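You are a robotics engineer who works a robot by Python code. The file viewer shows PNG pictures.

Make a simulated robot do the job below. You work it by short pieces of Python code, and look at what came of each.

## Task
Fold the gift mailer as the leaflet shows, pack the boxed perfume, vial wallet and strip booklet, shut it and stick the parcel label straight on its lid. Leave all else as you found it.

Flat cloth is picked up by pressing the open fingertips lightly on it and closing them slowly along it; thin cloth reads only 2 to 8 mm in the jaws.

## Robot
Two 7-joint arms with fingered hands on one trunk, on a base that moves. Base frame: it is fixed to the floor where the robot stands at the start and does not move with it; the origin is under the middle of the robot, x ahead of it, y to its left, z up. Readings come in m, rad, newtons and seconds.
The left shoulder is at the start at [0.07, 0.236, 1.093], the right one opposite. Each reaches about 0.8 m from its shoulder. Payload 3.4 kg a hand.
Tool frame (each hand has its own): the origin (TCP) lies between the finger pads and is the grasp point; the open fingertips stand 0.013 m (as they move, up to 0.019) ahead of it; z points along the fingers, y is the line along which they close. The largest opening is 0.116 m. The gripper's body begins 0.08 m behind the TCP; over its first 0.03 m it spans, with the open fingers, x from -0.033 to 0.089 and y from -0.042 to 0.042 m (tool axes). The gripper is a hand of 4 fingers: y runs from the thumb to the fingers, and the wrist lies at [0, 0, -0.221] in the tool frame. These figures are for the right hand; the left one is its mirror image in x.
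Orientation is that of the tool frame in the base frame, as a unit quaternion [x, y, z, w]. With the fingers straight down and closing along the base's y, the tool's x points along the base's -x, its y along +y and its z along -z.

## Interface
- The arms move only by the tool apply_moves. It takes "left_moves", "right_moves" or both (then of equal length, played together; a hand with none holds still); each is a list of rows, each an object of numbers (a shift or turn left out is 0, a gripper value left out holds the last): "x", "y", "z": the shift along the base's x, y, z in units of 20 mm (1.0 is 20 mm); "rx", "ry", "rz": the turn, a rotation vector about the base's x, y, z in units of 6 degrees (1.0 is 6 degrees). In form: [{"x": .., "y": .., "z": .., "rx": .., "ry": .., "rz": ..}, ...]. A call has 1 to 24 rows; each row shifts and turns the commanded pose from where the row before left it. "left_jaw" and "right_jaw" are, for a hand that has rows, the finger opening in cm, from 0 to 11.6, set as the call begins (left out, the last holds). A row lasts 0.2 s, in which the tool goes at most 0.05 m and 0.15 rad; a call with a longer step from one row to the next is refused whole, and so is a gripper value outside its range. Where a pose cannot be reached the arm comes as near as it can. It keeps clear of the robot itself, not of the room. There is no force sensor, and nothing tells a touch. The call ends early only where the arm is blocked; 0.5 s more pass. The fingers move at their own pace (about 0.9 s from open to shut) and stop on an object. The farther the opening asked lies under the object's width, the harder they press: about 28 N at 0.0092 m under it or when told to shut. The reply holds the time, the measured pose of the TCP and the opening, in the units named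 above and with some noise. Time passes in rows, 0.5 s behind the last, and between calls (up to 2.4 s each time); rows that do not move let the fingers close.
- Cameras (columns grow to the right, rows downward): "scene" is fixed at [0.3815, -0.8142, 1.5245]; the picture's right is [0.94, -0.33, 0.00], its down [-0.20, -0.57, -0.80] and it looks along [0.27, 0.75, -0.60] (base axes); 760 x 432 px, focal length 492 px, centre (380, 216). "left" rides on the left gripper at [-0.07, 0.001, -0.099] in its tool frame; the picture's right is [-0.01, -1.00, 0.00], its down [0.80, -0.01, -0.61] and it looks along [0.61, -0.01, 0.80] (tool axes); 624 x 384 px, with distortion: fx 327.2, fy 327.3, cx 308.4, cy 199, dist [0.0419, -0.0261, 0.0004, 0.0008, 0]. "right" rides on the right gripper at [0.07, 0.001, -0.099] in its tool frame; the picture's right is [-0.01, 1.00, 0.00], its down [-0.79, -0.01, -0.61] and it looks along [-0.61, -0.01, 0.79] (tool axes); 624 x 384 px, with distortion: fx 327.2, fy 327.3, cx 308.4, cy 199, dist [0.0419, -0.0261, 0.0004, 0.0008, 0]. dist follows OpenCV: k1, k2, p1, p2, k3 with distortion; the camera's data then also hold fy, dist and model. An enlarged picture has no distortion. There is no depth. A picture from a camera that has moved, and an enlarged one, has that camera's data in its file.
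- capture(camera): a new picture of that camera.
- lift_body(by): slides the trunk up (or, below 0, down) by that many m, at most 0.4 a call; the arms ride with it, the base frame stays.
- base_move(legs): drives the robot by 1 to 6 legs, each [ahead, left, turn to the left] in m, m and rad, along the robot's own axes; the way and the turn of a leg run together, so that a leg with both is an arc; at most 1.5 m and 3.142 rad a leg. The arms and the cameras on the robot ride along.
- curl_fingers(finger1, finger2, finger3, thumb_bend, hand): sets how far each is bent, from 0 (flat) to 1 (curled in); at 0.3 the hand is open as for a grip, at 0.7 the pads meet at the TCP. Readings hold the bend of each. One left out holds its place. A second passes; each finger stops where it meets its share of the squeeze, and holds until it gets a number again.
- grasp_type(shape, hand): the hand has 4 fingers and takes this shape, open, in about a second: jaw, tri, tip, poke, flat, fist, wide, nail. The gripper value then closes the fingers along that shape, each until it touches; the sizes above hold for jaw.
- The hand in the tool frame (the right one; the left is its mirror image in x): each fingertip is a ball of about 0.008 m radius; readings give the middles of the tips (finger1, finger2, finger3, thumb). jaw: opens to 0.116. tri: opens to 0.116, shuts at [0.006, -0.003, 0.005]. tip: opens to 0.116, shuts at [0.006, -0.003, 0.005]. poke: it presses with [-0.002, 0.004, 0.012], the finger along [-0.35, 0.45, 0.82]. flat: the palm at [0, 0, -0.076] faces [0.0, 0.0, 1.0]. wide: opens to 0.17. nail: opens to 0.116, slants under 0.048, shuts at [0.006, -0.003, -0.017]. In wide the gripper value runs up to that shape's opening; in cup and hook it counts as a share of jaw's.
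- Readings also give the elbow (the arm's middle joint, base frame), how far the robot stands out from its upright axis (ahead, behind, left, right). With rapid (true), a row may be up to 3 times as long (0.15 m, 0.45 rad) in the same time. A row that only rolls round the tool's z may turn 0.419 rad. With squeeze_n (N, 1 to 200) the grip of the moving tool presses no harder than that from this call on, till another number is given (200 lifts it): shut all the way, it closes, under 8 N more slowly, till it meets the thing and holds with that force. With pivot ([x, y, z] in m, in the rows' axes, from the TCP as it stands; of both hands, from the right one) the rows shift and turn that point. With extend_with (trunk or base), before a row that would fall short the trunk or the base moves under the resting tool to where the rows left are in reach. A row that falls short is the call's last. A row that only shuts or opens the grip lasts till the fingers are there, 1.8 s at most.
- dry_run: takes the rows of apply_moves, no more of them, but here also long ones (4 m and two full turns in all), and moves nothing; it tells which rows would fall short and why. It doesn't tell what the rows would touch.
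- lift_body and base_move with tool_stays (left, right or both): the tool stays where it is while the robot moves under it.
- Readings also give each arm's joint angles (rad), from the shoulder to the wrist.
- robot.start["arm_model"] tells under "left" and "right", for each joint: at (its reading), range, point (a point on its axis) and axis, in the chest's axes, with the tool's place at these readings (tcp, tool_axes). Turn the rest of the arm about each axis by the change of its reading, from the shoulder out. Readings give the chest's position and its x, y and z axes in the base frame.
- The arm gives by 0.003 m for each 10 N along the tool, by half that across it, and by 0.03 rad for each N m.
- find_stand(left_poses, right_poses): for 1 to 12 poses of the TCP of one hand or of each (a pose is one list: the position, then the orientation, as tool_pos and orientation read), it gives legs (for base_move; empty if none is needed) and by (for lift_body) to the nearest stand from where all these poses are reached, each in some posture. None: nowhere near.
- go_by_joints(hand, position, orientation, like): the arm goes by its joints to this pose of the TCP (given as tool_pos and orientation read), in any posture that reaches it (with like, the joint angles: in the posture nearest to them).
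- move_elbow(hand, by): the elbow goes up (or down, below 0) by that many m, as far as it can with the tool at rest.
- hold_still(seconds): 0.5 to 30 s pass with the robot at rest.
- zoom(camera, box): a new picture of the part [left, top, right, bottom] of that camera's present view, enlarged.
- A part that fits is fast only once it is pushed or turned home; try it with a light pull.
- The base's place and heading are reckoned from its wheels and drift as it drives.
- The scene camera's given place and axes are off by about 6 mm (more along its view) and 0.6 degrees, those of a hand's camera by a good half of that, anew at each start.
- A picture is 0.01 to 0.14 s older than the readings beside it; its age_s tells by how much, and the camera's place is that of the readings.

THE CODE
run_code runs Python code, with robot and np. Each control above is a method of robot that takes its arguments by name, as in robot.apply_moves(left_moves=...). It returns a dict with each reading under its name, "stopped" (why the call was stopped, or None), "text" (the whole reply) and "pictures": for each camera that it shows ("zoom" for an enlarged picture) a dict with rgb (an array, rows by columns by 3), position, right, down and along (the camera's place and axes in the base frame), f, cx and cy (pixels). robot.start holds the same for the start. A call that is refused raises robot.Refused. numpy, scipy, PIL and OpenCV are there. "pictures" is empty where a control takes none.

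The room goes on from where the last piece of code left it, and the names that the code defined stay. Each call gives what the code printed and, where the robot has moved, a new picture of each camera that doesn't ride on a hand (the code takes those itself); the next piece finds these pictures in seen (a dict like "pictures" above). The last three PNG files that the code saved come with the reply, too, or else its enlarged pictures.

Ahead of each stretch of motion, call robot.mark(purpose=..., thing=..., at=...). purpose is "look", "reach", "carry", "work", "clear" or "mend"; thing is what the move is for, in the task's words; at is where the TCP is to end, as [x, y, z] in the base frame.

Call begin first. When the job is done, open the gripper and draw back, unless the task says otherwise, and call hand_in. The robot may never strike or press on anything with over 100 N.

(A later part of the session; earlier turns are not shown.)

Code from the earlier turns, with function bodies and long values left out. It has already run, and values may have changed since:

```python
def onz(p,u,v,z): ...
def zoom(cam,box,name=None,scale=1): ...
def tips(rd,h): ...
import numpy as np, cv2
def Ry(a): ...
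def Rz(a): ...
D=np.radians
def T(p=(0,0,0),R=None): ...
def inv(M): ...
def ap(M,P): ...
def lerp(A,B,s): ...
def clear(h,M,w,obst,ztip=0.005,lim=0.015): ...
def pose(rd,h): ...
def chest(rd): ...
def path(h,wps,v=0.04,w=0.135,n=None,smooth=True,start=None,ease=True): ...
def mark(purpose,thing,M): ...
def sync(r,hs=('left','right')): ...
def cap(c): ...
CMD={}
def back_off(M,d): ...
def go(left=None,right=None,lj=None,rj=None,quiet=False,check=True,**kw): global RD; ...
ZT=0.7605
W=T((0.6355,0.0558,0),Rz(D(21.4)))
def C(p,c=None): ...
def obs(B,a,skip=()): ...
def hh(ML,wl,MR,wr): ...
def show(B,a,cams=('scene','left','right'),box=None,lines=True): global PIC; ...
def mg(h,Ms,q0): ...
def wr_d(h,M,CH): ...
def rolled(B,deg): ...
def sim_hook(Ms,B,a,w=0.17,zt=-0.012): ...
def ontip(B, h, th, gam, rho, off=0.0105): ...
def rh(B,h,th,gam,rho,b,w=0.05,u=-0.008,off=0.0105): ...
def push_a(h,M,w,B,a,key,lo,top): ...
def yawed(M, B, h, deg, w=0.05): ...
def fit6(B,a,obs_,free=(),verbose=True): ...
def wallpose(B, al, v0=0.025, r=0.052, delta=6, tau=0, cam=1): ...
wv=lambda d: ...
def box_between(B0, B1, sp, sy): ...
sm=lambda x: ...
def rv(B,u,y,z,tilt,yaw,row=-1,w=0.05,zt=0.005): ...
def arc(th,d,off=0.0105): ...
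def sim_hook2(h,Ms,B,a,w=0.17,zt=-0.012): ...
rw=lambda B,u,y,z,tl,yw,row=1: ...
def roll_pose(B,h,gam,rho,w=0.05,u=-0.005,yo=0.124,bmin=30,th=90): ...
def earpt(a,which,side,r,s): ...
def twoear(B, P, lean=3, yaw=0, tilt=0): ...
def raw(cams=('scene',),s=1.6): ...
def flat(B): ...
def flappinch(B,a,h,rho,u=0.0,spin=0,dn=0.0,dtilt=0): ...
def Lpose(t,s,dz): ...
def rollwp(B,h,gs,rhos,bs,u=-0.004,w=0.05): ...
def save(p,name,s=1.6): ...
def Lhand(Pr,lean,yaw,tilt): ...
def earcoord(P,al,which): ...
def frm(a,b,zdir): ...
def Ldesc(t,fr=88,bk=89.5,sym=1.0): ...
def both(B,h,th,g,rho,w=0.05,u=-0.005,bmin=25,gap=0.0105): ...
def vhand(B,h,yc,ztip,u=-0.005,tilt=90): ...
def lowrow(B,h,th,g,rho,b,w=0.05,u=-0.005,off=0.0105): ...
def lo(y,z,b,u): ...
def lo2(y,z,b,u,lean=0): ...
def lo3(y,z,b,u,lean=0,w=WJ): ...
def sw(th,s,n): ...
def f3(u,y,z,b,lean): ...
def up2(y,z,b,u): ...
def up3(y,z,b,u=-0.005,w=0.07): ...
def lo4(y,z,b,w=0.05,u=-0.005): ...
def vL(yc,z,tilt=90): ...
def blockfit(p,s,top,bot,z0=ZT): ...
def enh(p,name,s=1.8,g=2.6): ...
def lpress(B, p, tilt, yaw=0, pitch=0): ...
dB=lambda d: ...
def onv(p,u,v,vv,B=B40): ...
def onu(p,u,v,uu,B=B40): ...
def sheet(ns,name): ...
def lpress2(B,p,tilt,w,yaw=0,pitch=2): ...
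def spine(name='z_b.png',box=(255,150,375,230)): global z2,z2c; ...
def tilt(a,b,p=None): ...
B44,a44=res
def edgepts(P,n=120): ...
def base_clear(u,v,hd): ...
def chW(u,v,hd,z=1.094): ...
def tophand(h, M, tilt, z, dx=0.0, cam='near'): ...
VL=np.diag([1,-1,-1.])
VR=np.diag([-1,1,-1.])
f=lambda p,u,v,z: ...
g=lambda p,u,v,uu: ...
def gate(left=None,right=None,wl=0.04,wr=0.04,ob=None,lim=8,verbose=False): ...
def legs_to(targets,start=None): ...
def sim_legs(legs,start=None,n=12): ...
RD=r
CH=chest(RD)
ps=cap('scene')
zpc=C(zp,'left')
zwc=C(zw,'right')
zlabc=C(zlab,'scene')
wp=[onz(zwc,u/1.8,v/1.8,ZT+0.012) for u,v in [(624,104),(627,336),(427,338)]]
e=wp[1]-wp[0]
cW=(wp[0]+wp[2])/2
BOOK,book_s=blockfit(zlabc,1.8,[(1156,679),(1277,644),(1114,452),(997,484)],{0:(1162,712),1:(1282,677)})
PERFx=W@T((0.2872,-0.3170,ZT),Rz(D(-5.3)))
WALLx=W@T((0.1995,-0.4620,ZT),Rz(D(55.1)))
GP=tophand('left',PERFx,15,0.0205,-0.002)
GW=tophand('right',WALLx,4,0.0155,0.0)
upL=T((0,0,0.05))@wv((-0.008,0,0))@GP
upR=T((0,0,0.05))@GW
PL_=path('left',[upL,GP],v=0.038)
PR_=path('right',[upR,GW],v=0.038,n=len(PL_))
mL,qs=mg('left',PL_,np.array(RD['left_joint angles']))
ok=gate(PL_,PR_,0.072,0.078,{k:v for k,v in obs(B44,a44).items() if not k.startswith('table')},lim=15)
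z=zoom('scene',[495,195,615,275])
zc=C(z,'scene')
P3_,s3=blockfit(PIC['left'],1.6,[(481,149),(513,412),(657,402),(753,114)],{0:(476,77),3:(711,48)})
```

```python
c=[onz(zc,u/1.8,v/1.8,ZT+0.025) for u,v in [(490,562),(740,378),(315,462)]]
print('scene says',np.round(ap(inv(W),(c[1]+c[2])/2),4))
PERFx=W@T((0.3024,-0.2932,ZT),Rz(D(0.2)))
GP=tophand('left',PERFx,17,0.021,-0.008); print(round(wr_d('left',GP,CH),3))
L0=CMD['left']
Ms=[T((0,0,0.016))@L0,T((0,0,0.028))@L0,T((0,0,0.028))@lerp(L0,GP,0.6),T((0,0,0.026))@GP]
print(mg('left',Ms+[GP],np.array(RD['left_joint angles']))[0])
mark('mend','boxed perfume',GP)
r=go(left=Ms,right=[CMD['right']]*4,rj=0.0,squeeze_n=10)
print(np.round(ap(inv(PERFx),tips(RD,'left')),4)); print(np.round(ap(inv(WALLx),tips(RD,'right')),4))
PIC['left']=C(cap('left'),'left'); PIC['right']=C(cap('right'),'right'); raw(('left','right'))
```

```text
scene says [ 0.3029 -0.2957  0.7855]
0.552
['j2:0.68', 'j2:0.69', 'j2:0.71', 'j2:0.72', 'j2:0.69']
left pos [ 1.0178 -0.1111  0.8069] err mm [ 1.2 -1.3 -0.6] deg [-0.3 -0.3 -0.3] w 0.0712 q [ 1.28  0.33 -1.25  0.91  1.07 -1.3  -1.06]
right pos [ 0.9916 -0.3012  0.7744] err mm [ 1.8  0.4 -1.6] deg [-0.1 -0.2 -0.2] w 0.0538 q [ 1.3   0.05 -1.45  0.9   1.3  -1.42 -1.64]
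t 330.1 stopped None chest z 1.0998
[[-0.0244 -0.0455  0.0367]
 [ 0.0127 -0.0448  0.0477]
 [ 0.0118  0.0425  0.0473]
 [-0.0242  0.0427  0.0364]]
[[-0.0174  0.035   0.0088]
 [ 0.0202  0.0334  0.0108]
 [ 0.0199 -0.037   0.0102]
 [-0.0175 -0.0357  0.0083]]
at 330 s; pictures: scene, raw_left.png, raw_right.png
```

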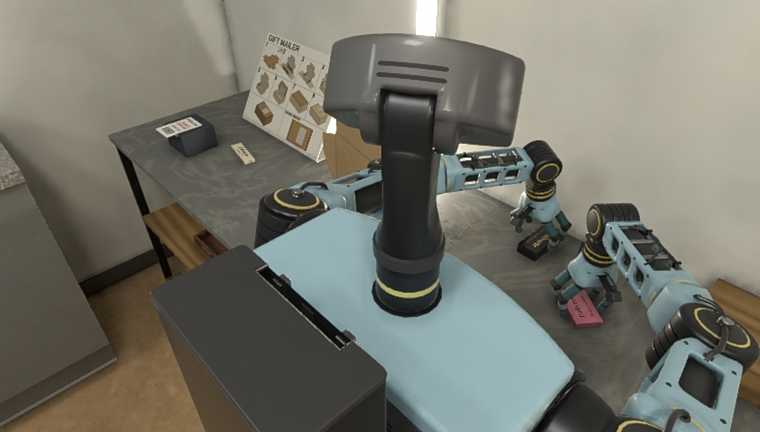

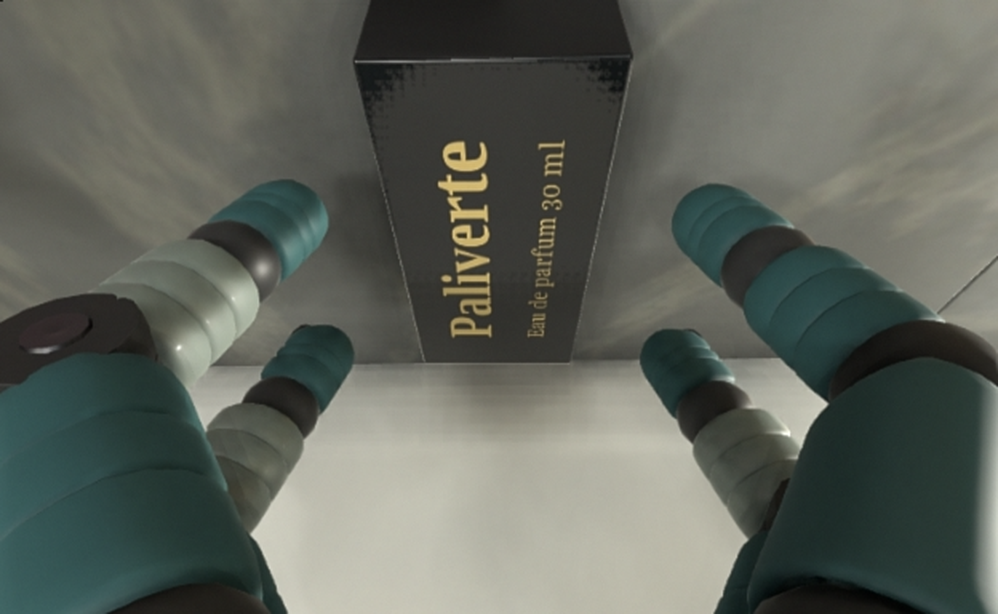

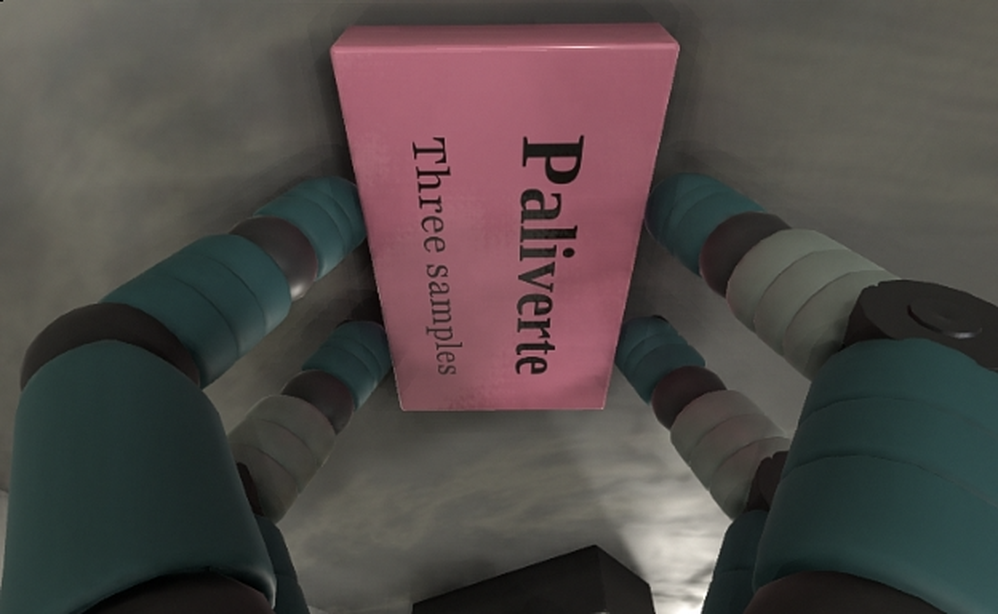

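```python
L0=CMD['left']; GP2=wv((-0.001,0.001,0))@GP
mark('reach','boxed perfume',GP2)
r=go(left=[lerp(L0,GP2,0.35),lerp(L0,GP2,0.8),GP2],quiet=True)
print(np.round(ap(inv(PERFx),tips(RD,'left')),4))
r=go(left=[GP2]*3,lj=0.0,squeeze_n=14)
print(np.round(ap(inv(PERFx),tips(RD,'left')),4))
PIC['left']=C(cap('left'),'left'); raw(('left',))
HP=inv(pose(RD,'left'))@PERFx; HW=inv(pose(RD,'right'))@WALLx
```

```text
[[-0.0252 -0.0432  0.0112]
 [ 0.0119 -0.0423  0.0221]
 [ 0.0108  0.045   0.0217]
 [-0.0252  0.045   0.0109]]
left pos [ 1.0162 -0.1091  0.7808] err mm [ 0.9  0.1 -0.7] deg [-0.3 -0.3 -0.3] w 0.0446 q [ 1.24  0.32 -1.25  0.89  1.06 -1.26 -1.07]
t 333.6 stopped None chest z 1.0946
[[-0.0251 -0.0315  0.0114]
 [ 0.0108 -0.0304  0.0225]
 [ 0.0117  0.0307  0.0216]
 [-0.0255  0.0297  0.0107]]
at 334 s; pictures: scene, raw_left.png
```

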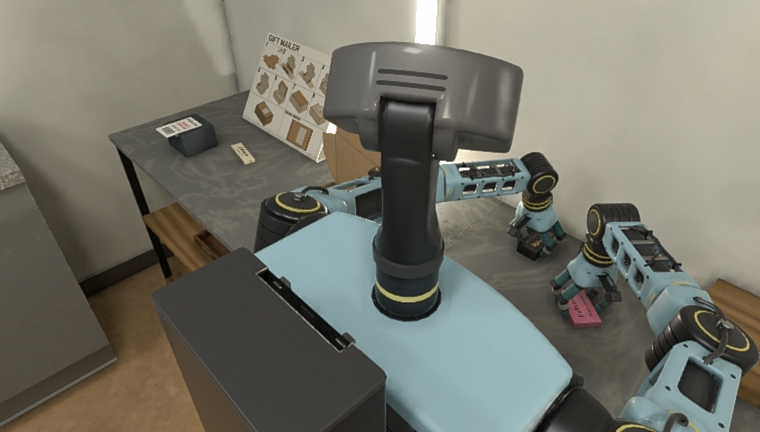

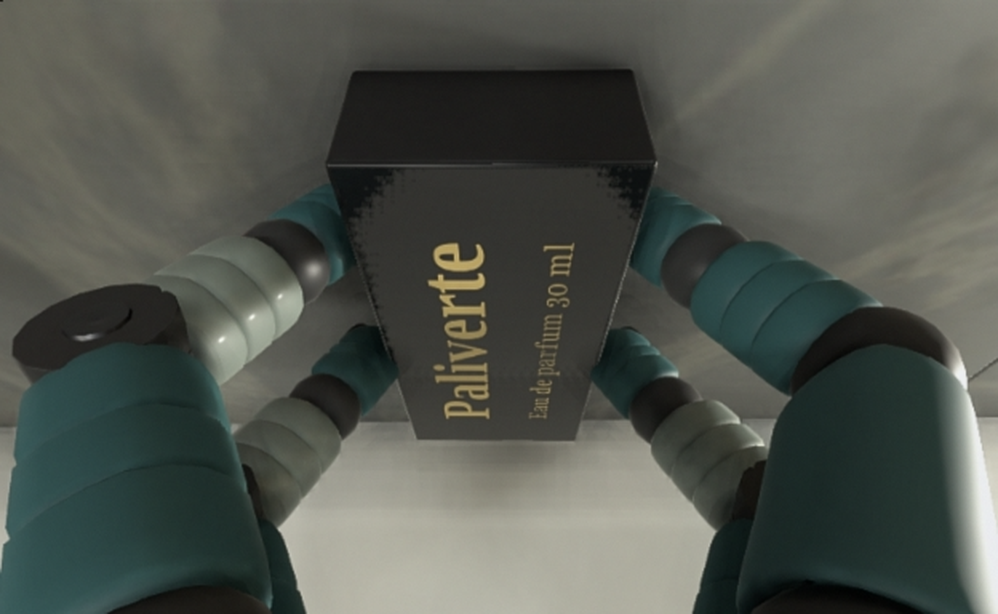

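```python
psc=C(ps,'scene')
print('cabinet corner',np.round(ap(inv(W),onz(psc,210/1.8,650/1.8,0)),3),np.round(ap(inv(W),onz(psc,0,760/1.8,0)),3))
CH=chest(RD)
STAND2=(-0.587,0.118,-8.4)
LEG2=legs_to([(-0.55,-0.41,2.0),STAND2]); print(LEG2)
print([round(float(base_clear(*s)),3) for s in sim_legs(LEG2)])
LcC=T((0.43,0.15,-0.15),Ry(D(-17))@VL); RcC=T((0.41,-0.19,-0.16),Ry(D(-4))@VR)
Rflat=Rz(RD['robot x, y, heading'][2]); CHf=T(CH[:3,3],Rflat)
Lc=CHf@LcC; Rc=CHf@RcC
PL_=path('left',[T((0,0,0.035))@wv((-0.006,0,0))@CMD['left'],Lc],v=0.035); PR_=path('right',[T((0,0,0.035))@CMD['right'],Rc],v=0.035)
n=max(len(PL_),len(PR_))
PL_=path('left',[T((0,0,0.035))@wv((-0.006,0,0))@CMD['left'],Lc],v=0.035,n=n); PR_=path('right',[T((0,0,0.035))@CMD['right'],Rc],v=0.035,n=n)
print(len(PL_),len(PR_),mg('left',PL_,np.array(RD['left_joint angles']))[0],mg('right',PR_,np.array(RD['right_joint angles']))[0])
print([hh(a,0.05,b,0.055)[0] for a,b in zip(PL_,PR_)])
print([np.round(ap(inv(W),M[:3,3]),3).tolist() for M in PL_])
```

```text
cabinet corner [-0.561  0.771  0.   ] [-0.934  0.775  0.   ]
[[-0.1781, 0.0827, -0.0066], [-0.0665, 0.5258, -0.1815]]
[0.068, 0.062, 0.057, 0.055, 0.054, 0.056, 0.06, 0.065, 0.073, 0.081, 0.091, 0.102, 0.094, 0.094, 0.095, 0.096, 0.095, 0.095, 0.093, 0.091, 0.088, 0.085, 0.081, 0.076]
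11 11 ['j6:0.72', 'j6:0.67', 'j6:0.64', 'j6:0.61', 'j6:0.59', 'j6:0.57', 'j6:0.55', 'j6:0.53', 'j6:0.51', 'j4:0.40', 'j4:0.33'] ['j2:0.47', 'j2:0.50', 'j6:0.52', 'j6:0.50', 'j6:0.50', 'j6:0.49', 'j6:0.48', 'j6:0.47', 'j6:0.45', 'j6:0.43', 'j4:0.40']
[86, 85, 94, 99, 107, 120, 136, 155, 177, 202, 216]
[[0.291, -0.292, 0.8], [0.282, -0.292, 0.829], [0.266, -0.293, 0.856], [0.245, -0.295, 0.879], [0.221, -0.298, 0.898], [0.194, -0.301, 0.913], [0.166, -0.304, 0.925], [0.137, -0.307, 0.934], [0.106, -0.31, 0.94], [0.076, -0.314, 0.944], [0.057, -0.316, 0.945]]
at 334 s; pictures: none, as the robot has not moved
```

```python
mark('carry','boxed perfume and vial wallet',Lc)
r=go(left=PL_,right=PR_)
ok=abs(RD['left_width']-0.0446)<0.004 and abs(RD['right_width']-0.0538)<0.004
print(RD['left_fingertips'],RD['right_fingertips'])
gl=np.ptp(np.array(RD['left_fingertips'])[:,1]); gr=np.ptp(np.array(RD['right_fingertips'])[:,1])
if ok and gl>0.055 and gr>0.064:
    mark('carry','boxed perfume and vial wallet',B44@T((0,0,0.2)))
    r=robot.base_move(legs=legs_to([(-0.55,-0.41,2.0),STAND2]))
    RD=r; sync(r); CH=chest(RD)
    print(r['stopped'],RD['robot x, y, heading'],np.round((inv(W)@CH)[:3,3],3))
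show(B44,a44,('scene','left','right'),box=[225,95,425,290])
```

```text
left pos [ 0.8063 -0.2191  0.9435] err mm [ 2.1 -1.7 -1.1] deg [-0.  -0.  -0.2] w 0.0446 q [ 1.36  0.84 -1.13  2.2   1.32 -1.79 -0.32]
right pos [ 0.9238 -0.5367  0.9357] err mm [ 0.8 -0.1  1.1] deg [-0.1 -0.   0. ] w 0.0491 q [ 1.4   0.96 -1.17  2.12  1.55 -1.82 -0.43]
t 337.6 stopped None chest z 1.0956
[[-0.0187, 0.0323, 0.0038], [0.0188, 0.0311, 0.0037], [0.0192, -0.03, 0.0043], [-0.0195, -0.0289, 0.0038]] [[0.0188, 0.0345, 0.0051], [-0.0189, 0.0337, 0.0045], [-0.0188, -0.0321, 0.0048], [0.0193, -0.0305, 0.0044]]
at 338 s; pictures: scene, v_scene.png, v_left.png, v_right.png
```

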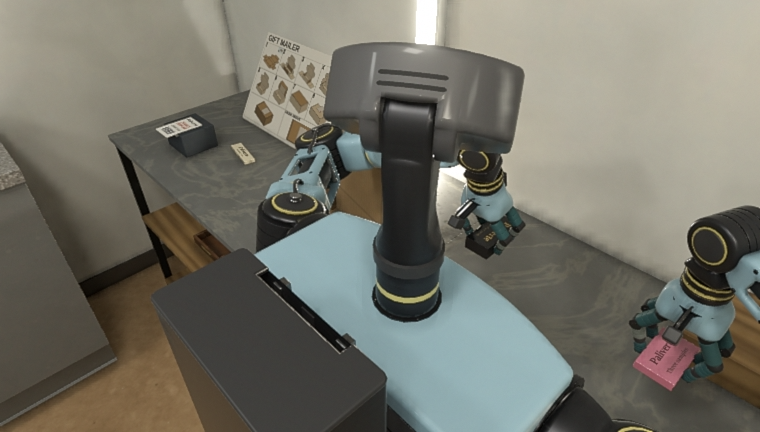

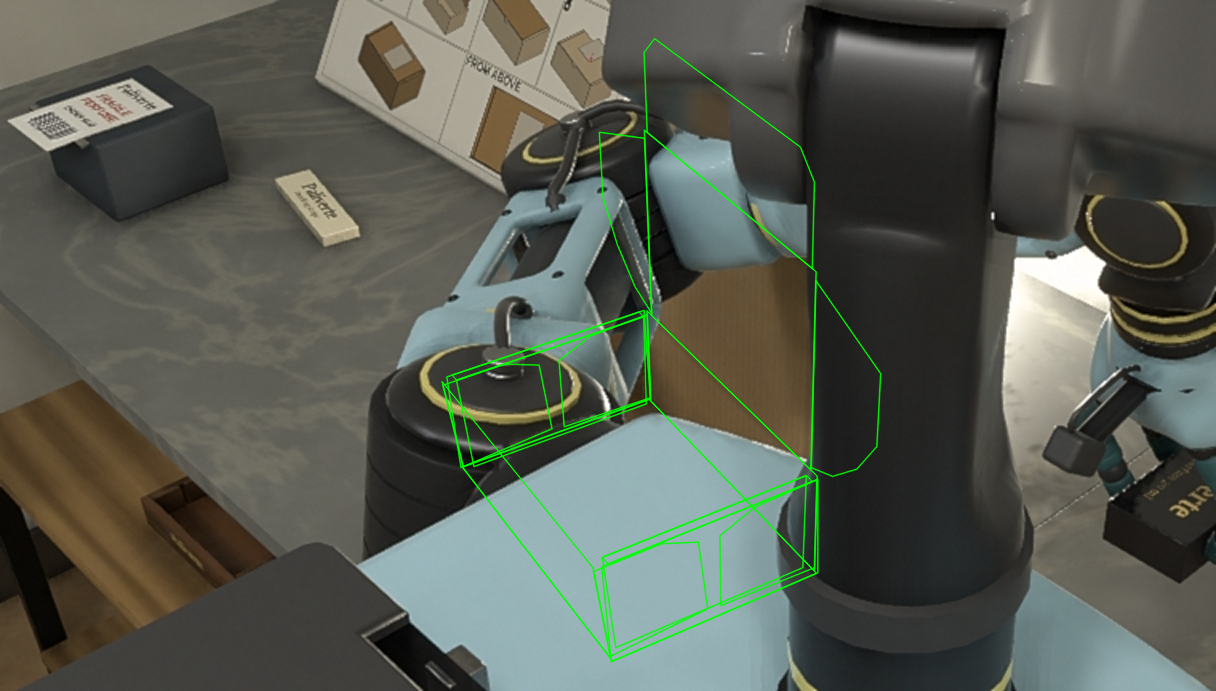

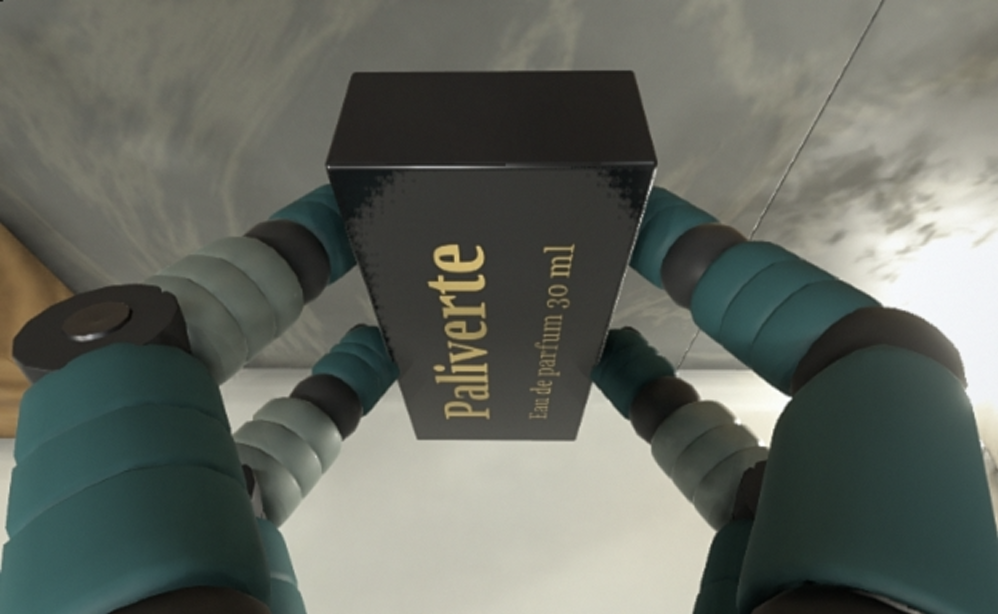

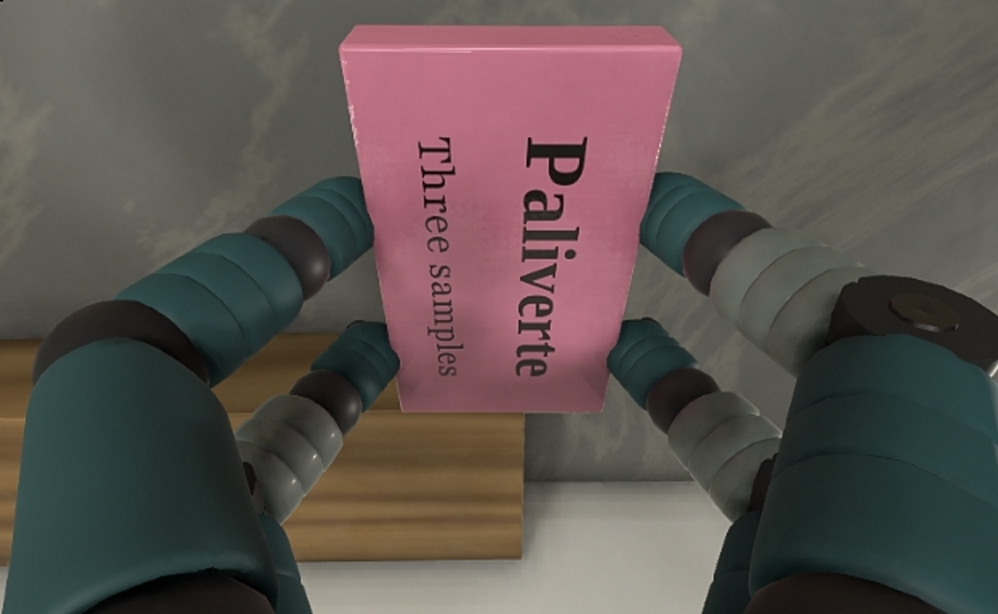

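```python
mark('carry','boxed perfume and vial wallet',B44@T((0,0,0.2)))
r=robot.base_move(legs=legs_to([(-0.55,-0.41,2.0),STAND2]))
RD=r; sync(r); CH=chest(RD)
print(r['stopped'],RD['robot x, y, heading'],np.round((inv(W)@CH)[:3,3],3),RD['left_width'],RD['right_width'])
show(B44,a44,('scene','left','right'),box=[225,95,425,290])
```

```text
None [0.04, -0.0464, 0.229] [-0.587  0.122  1.094] 0.0446 0.049
at 342 s; pictures: scene, v_scene.png, v_left.png, v_right.png
```

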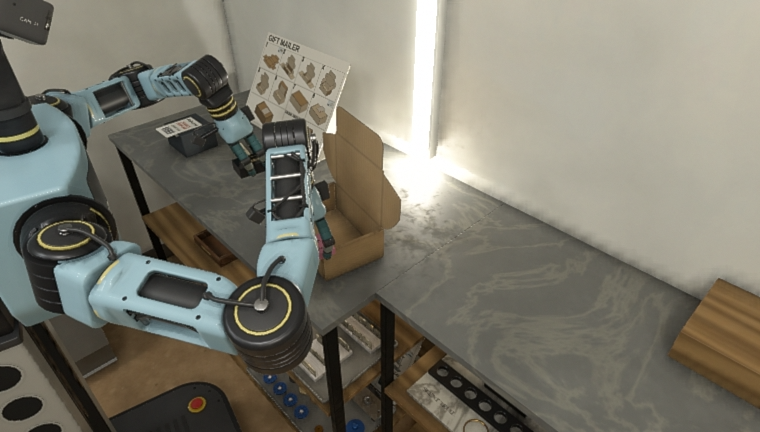

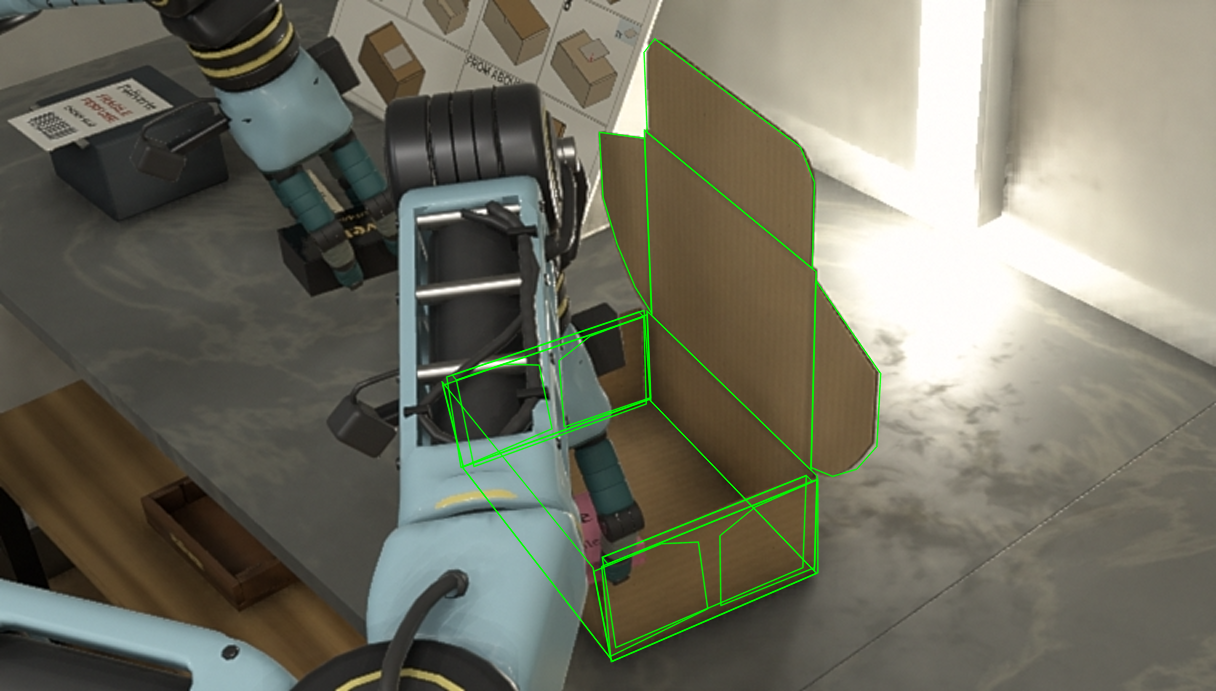

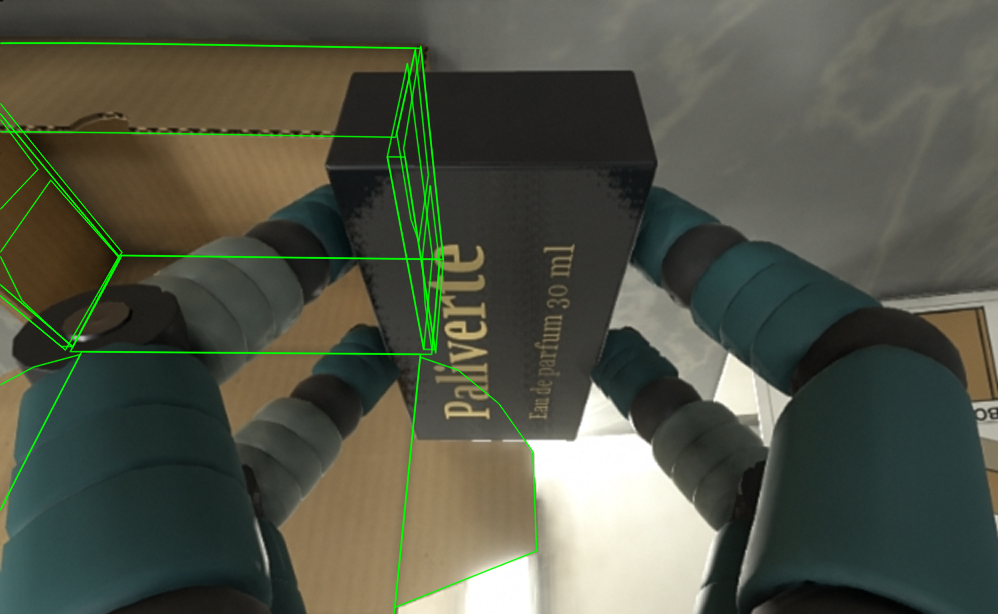

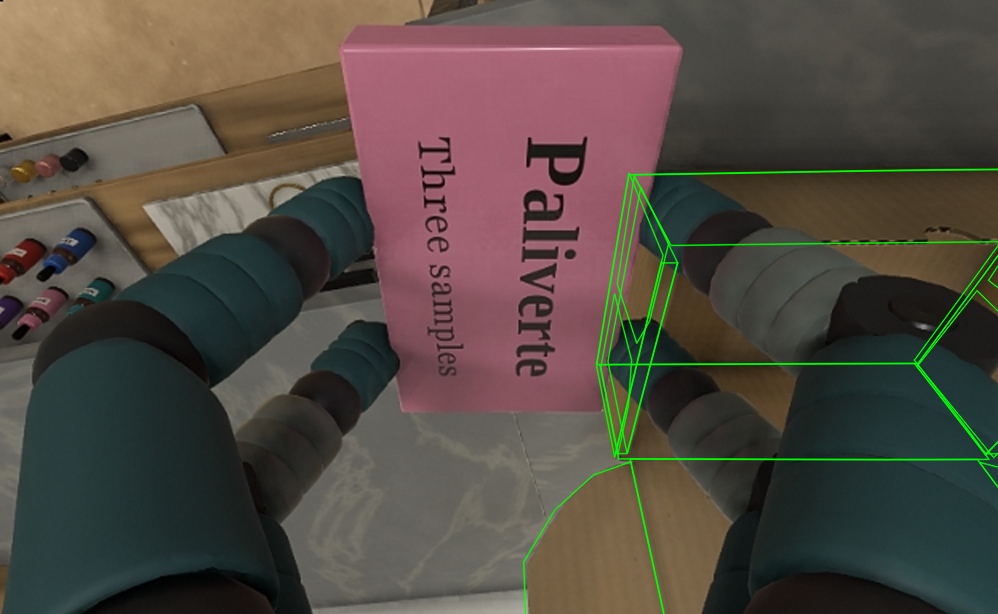

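```python
B45=B44@T((-0.001,0.002,0)); a45=dict(a44); ob=obs(B45,a45)
def at(item,H): return item@inv(H)
PP=lambda u,z: at(B45@T((u,0.0,z)),HP)
Lh=PP(-0.002,0.115); Le=PP(0.008,0.0028)
PL_=path('left',[T((0,0,0.0))@lerp(CMD['left'],Lh,0.75),Lh,PP(0.0,0.085)],v=0.03)+[PP(0.002,0.062),PP(0.005,0.038),PP(0.007,0.018),PP(0.008,0.007),Le]
print(len(PL_),mg('left',PL_,np.array(RD['left_joint angles']))[0])
print([np.round((inv(B45)@M@HP)[:3,3],3).tolist() for M in PL_])
print(clear('left',Le,0.07,ob,lim=0.02)); print(gate(left=PL_,wl=0.05,wr=0.055,ob={k:v for k,v in ob.items() if k not in('floor','table','table2')},lim=8))
```

```text
14 ['j4:0.37', 'j4:0.45', 'j4:0.54', 'j6:0.55', 'j6:0.56', 'j6:0.57', 'j6:0.57', 'j6:0.58', 'j6:0.59', 'j6:0.61', 'j6:0.62', 'j2:0.63', 'j2:0.62', 'j2:0.62']
[[-0.094, 0.137, 0.16], [-0.08, 0.116, 0.153], [-0.066, 0.094, 0.146], [-0.051, 0.073, 0.139], [-0.037, 0.052, 0.132], [-0.023, 0.03, 0.125], [-0.008, 0.008, 0.121], [-0.0, -0.0, 0.101], [-0.0, 0.0, 0.085], [0.002, 0.0, 0.062], [0.005, 0.0, 0.038], [0.007, 0.0, 0.018], [0.008, 0.0, 0.007], [0.008, 0.0, 0.003]]
[('table', 'f-1-1_2', 4), ('floor', 'f-1-1_2', 1), ('front', 'cam', 19)]
True
at 342 s; pictures: none, as the robot has not moved
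```

```python
mark('carry','boxed perfume',Le)
r=go(left=PL_[:8])
e=np.linalg.norm((pose(RD,'left')-CMD['left'])[:3,3]); assert e<0.005
r=go(left=PL_[8:])
print(np.round((inv(B45)@pose(RD,'left')@HP)[:3,3],4))
show(B45,a45,('scene','left'),box=[255,125,415,290])
```

```text
left pos [0.5625 0.0735 0.8817] err mm [ 0.7  0.4 -0. ] deg [ 0.  -0.2 -0.1] w 0.0446 q [ 1.36  0.24 -1.32  1.51  1.07 -1.64 -0.39]
t 344.9 stopped None chest z 1.0942
left pos [0.5718 0.0734 0.7839] err mm [ 1.8 -1.9  0.3] deg [-0.1 -0.1 -0.2] w 0.0446 q [ 1.24  0.22 -1.44  1.4   0.96 -1.44 -0.4 ]
t 346.5 stopped None chest z 1.0933
[ 0.0093 -0.0023  0.0031]
at 347 s; pictures: scene, v_scene.png, v_left.png
```

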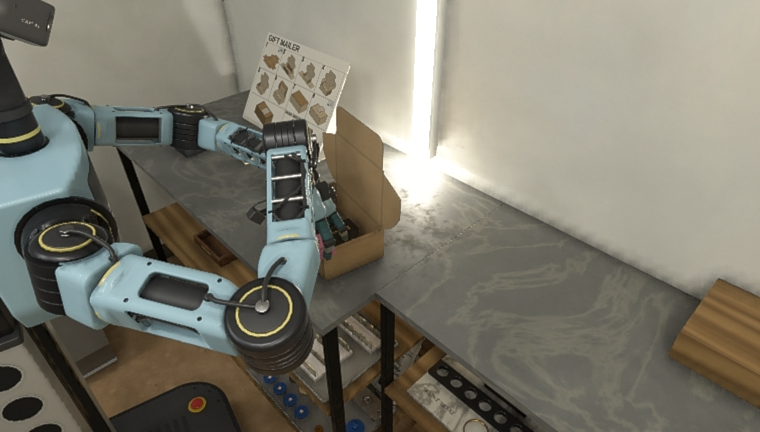

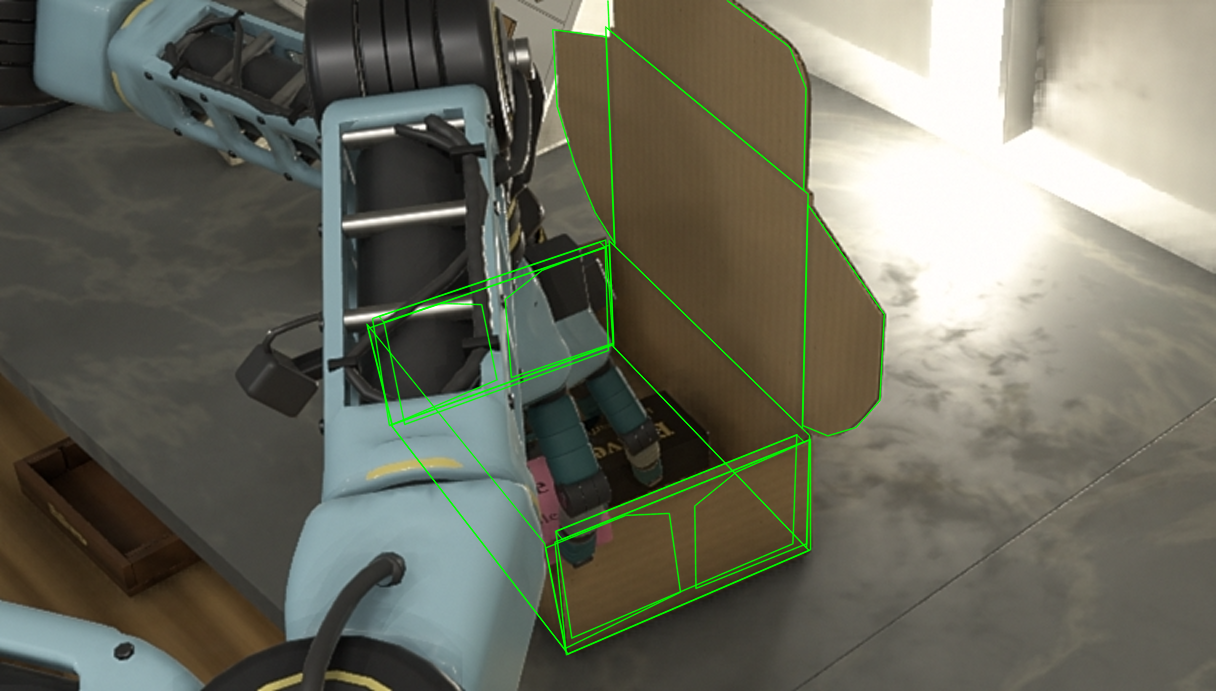

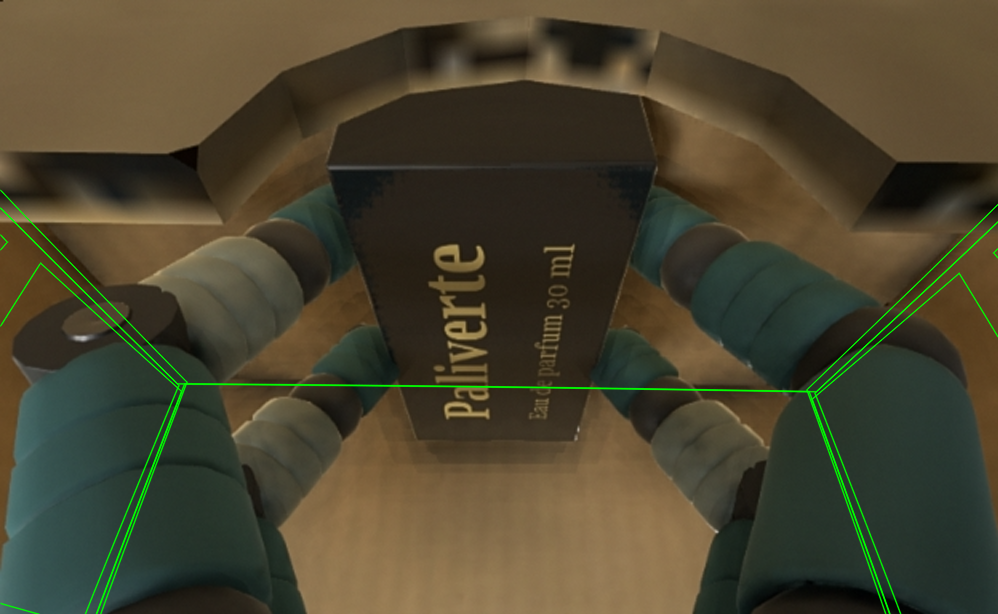

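```python
BOOKx=BOOK@T((0,0,0),Rz(D(90))); BOOKx=wv((0,0.002,0))@BOOKx
print(np.round((inv(W)@BOOKx)[:2,0],2))
GB=tophand('left',BOOKx,0,0.0142,0.0); print(round(wr_d('left',GB,CH),3))
L0=CMD['left']
Lup=T((0,0,0.115))@wv((-0.012,0,0))@L0
Lhov=T((0,0,0.06))@GB
Lmid=T((0,0,0))@lerp(Lup,Lhov,0.6); Lmid[2,3]=ZT+0.135
PL_=[L0]+path('left',[T((0,0,0.06))@L0,Lup,Lmid,Lhov],v=0.042)
PW=lambda u,z: at(B45@T((u,-0.001,z)),HW)
PRr=path('right',[lerp(CMD['right'],PW(0.0,0.125),0.8),PW(0.002,0.10)],v=0.03)
k=len(PL_)-len(PRr); PR_=[CMD['right']]*k+PRr
print(len(PL_),len(PRr),mg('left',PL_,np.array(RD['left_joint angles']))[0],mg('right',PR_,np.array(RD['right_joint angles']))[0])
print([np.round((inv(B45)@M)[:3,3],3).tolist() for M in PL_])
ok=gate(PL_,PR_,0.064,0.055,{k:v for k,v in ob.items() if k not in('floor','table','table2')},lim=10); print(ok,[hh(a,0.064,b,0.055)[0] for a,b in zip(PL_,PR_)])
```

```text
[0.15 0.99]
0.529
18 9 ['j2:0.62', 'j6:0.62', 'j6:0.60', 'j6:0.57', 'j6:0.56', 'j6:0.55', 'j6:0.54', 'j6:0.52', 'j6:0.51', 'j6:0.49', 'j6:0.47', 'j6:0.46', 'j6:0.45', 'j6:0.44', 'j6:0.45', 'j6:0.46', 'j6:0.47', 'j6:0.48'] ['j6:0.40', 'j4:0.40', 'j4:0.40', 'j4:0.40', 'j4:0.40', 'j4:0.40', 'j4:0.40', 'j4:0.40', 'j4:0.40', 'j6:0.42', 'j6:0.44', 'j6:0.45', 'j6:0.47', 'j6:0.47', 'j6:0.48', 'j6:0.48', 'j6:0.48', 'j6:0.49']
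[[-0.0, 0.001, 0.023], [-0.0, 0.001, 0.047], [-0.0, 0.001, 0.087], [-0.007, -0.001, 0.126], [-0.021, 0.023, 0.138], [-0.024, 0.063, 0.138], [-0.025, 0.103, 0.137], [-0.025, 0.143, 0.137], [-0.025, 0.183, 0.137], [-0.024, 0.223, 0.136], [-0.024, 0.263, 0.136], [-0.025, 0.303, 0.135], [-0.027, 0.343, 0.132], [-0.028, 0.382, 0.124], [-0.03, 0.42, 0.113], [-0.032, 0.457, 0.099], [-0.033, 0.494, 0.083], [-0.034, 0.516, 0.074]]
True [86, 90, 100, 95, 110, 143, 179, 216, 247, 264, 273, 283, 295, 307, 320, 334, 352, 365]
at 347 s; pictures: none, as the robot has not moved
```

```python
mark('reach','strip booklet',GB)
r=go(left=PL_,right=PR_,lj=0.064)
show(B45,a45,('scene','right'),box=[205,115,415,290])
zb_=zoom('left',[190,0,430,260]); save(zb_,'z_a.png',1.8); zb_c=C(zb_,'left')
```

```text
left pos [0.4232 0.5671 0.8354] err mm [ 2.2 -2.8  0.7] deg [-0.2  0.1  0.1] w 0.0636 q [ 1.15  1.1  -1.04  1.12  1.34 -1.62 -0.04]
right pos [0.5728 0.0741 0.8717] err mm [-0.1 -0.1 -2.5] deg [-0.2 -0.1  0.2] w 0.0487 q [ 1.42  0.13 -1.35  1.18  1.29 -1.66 -0.56]
t 352.1 stopped None chest z 1.095
at 352 s; pictures: scene, v_scene.png, v_right.png, z_a.png
```

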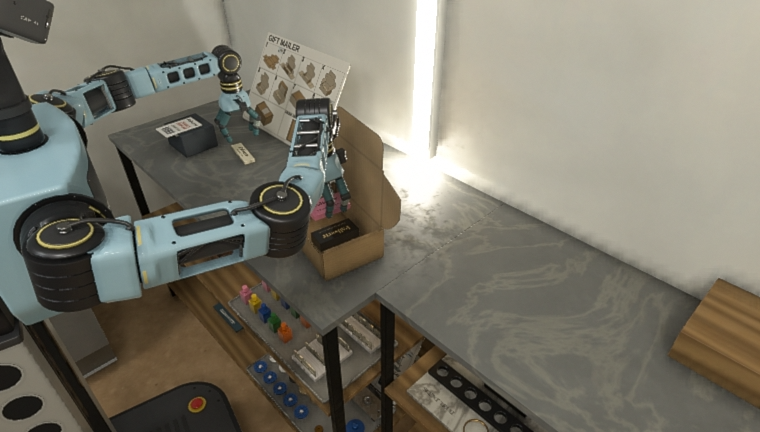

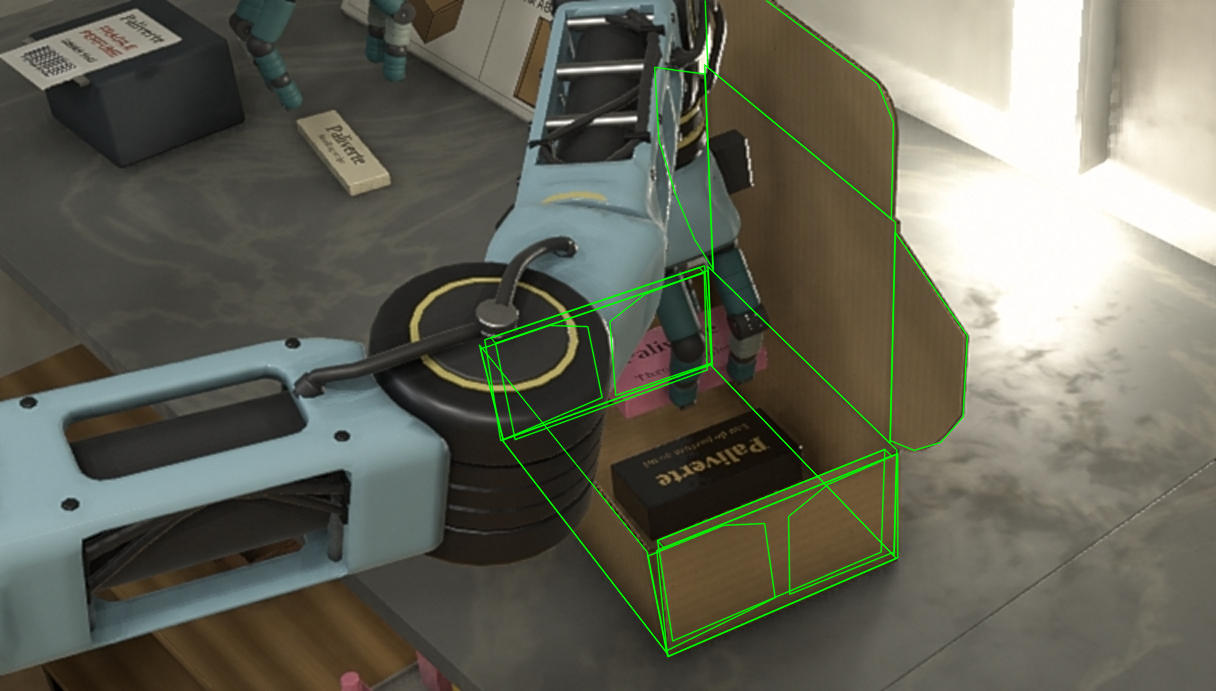

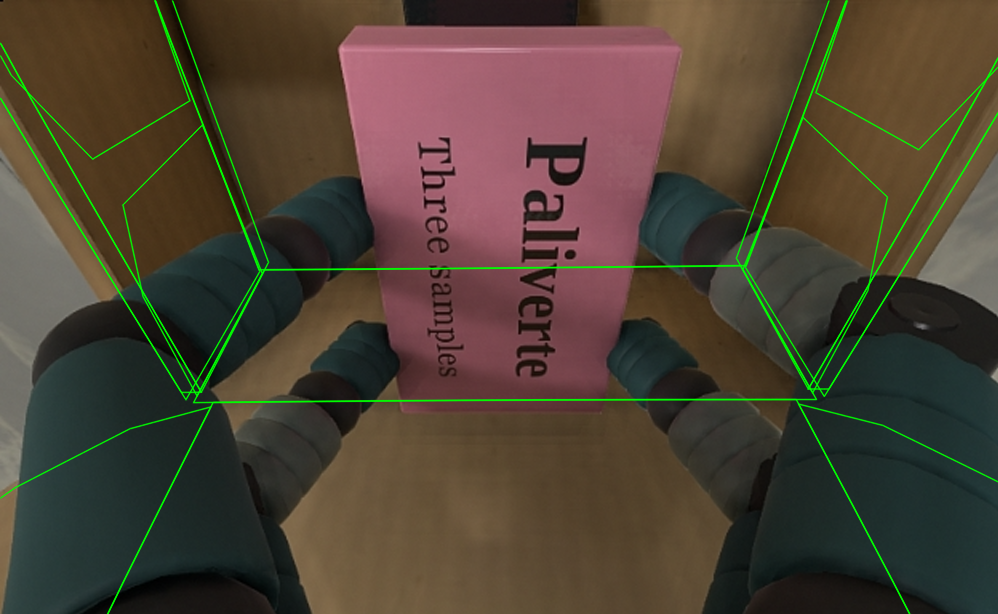

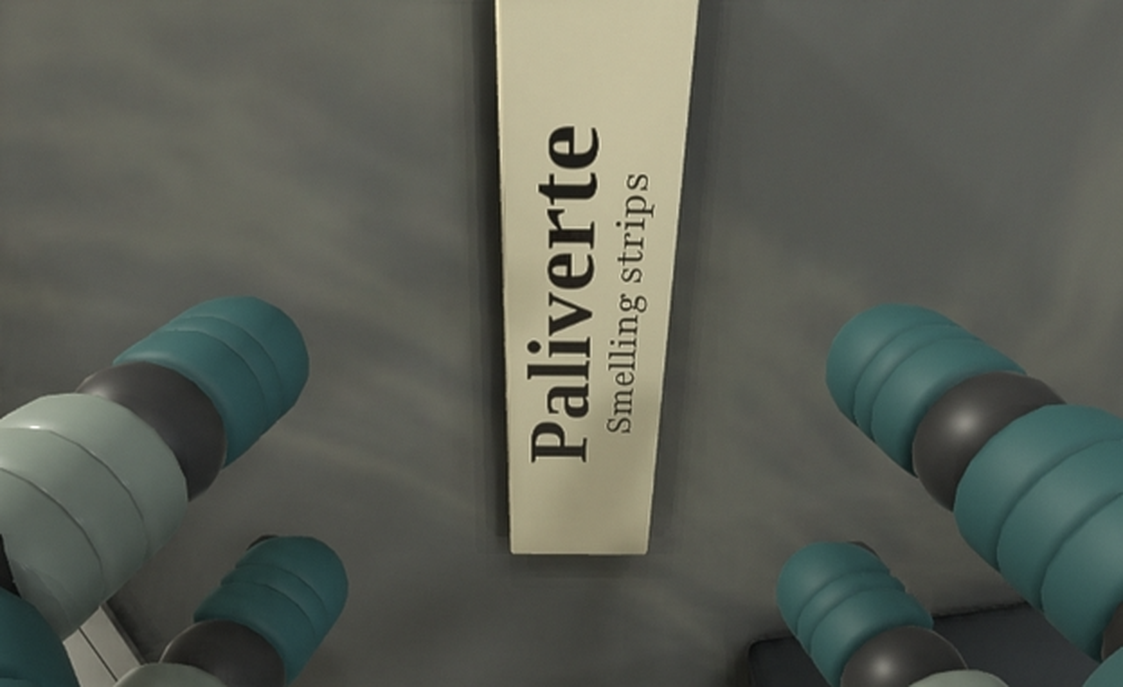

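```python
q=[onz(zb_c,u/1.8,v/1.8,ZT+0.009) for u,v in [(511,553),(647,553),(495,0),(700,0)]]
far=(q[0]+q[1])/2; e=far-(q[2]+q[3])/2; e/=np.linalg.norm(e); cB=far-e*0.0597; cB[2]=ZT
BOOKx=T(cB,Rz(np.arctan2(e[1],e[0]))); print(np.round(ap(inv(W),cB),4),round(np.degrees(np.arctan2(e[1],e[0]))-21.4,1),round(np.linalg.norm(q[0]-q[1]),4))
GB=tophand('left',BOOKx,0,0.0130,0.0)
eL=(pose(RD,'left')-CMD['left'])[:3,3]; GBc=T(-eL*np.array([0.6,0.6,0]))@GB
L0=CMD['left']
PL_=[T((0,0,z))@lerp(T((0,0,-0.06))@L0,GBc,s) for z,s in [(0.05,0.4),(0.032,0.9),(0.016,1),(0.005,1),(0.0,1)]]
PR_=[PW(0.004,0.088),PW(0.006,0.066),PW(0.007,0.046),PW(0.008,0.034),PW(0.008,0.0295)]
print(clear('right',PR_[-1],0.075,ob,lim=0.02))
mark('carry','vial wallet',PR_[-1])
r=go(left=PL_,right=PR_,lj=0.05)
print(np.round(ap(inv(BOOKx),tips(RD,'left')),4)); print(np.round((inv(B45)@pose(RD,'right')@HW)[:3,3],4))
show(B45,a45,('scene','left'),box=[205,115,415,290],lines=False)
```

```text
[-0.014   0.5548  0.7605] 81.6 0.0319
[]
left pos [0.4195 0.5687 0.7727] err mm [ 0.8 -0.3 -0.8] deg [0.  0.  0.1] w 0.0496 q [ 1.03  1.08 -1.05  1.07  1.34 -1.48 -0.06]
right pos [0.5769 0.0775 0.8027] err mm [-1.9  2.  -1. ] deg [-0.  -0.   0.2] w 0.0487 q [ 1.33  0.11 -1.43  1.1   1.25 -1.52 -0.6 ]
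t 353.7 stopped None chest z 1.0954
[[-0.018  -0.0331  0.0073]
 [ 0.0205 -0.0317  0.0064]
 [ 0.0206  0.0334  0.0072]
 [-0.0182  0.0332  0.007 ]]
[0.0066 0.0014 0.0285]
at 354 s; pictures: scene, v_scene.png, v_left.png
```

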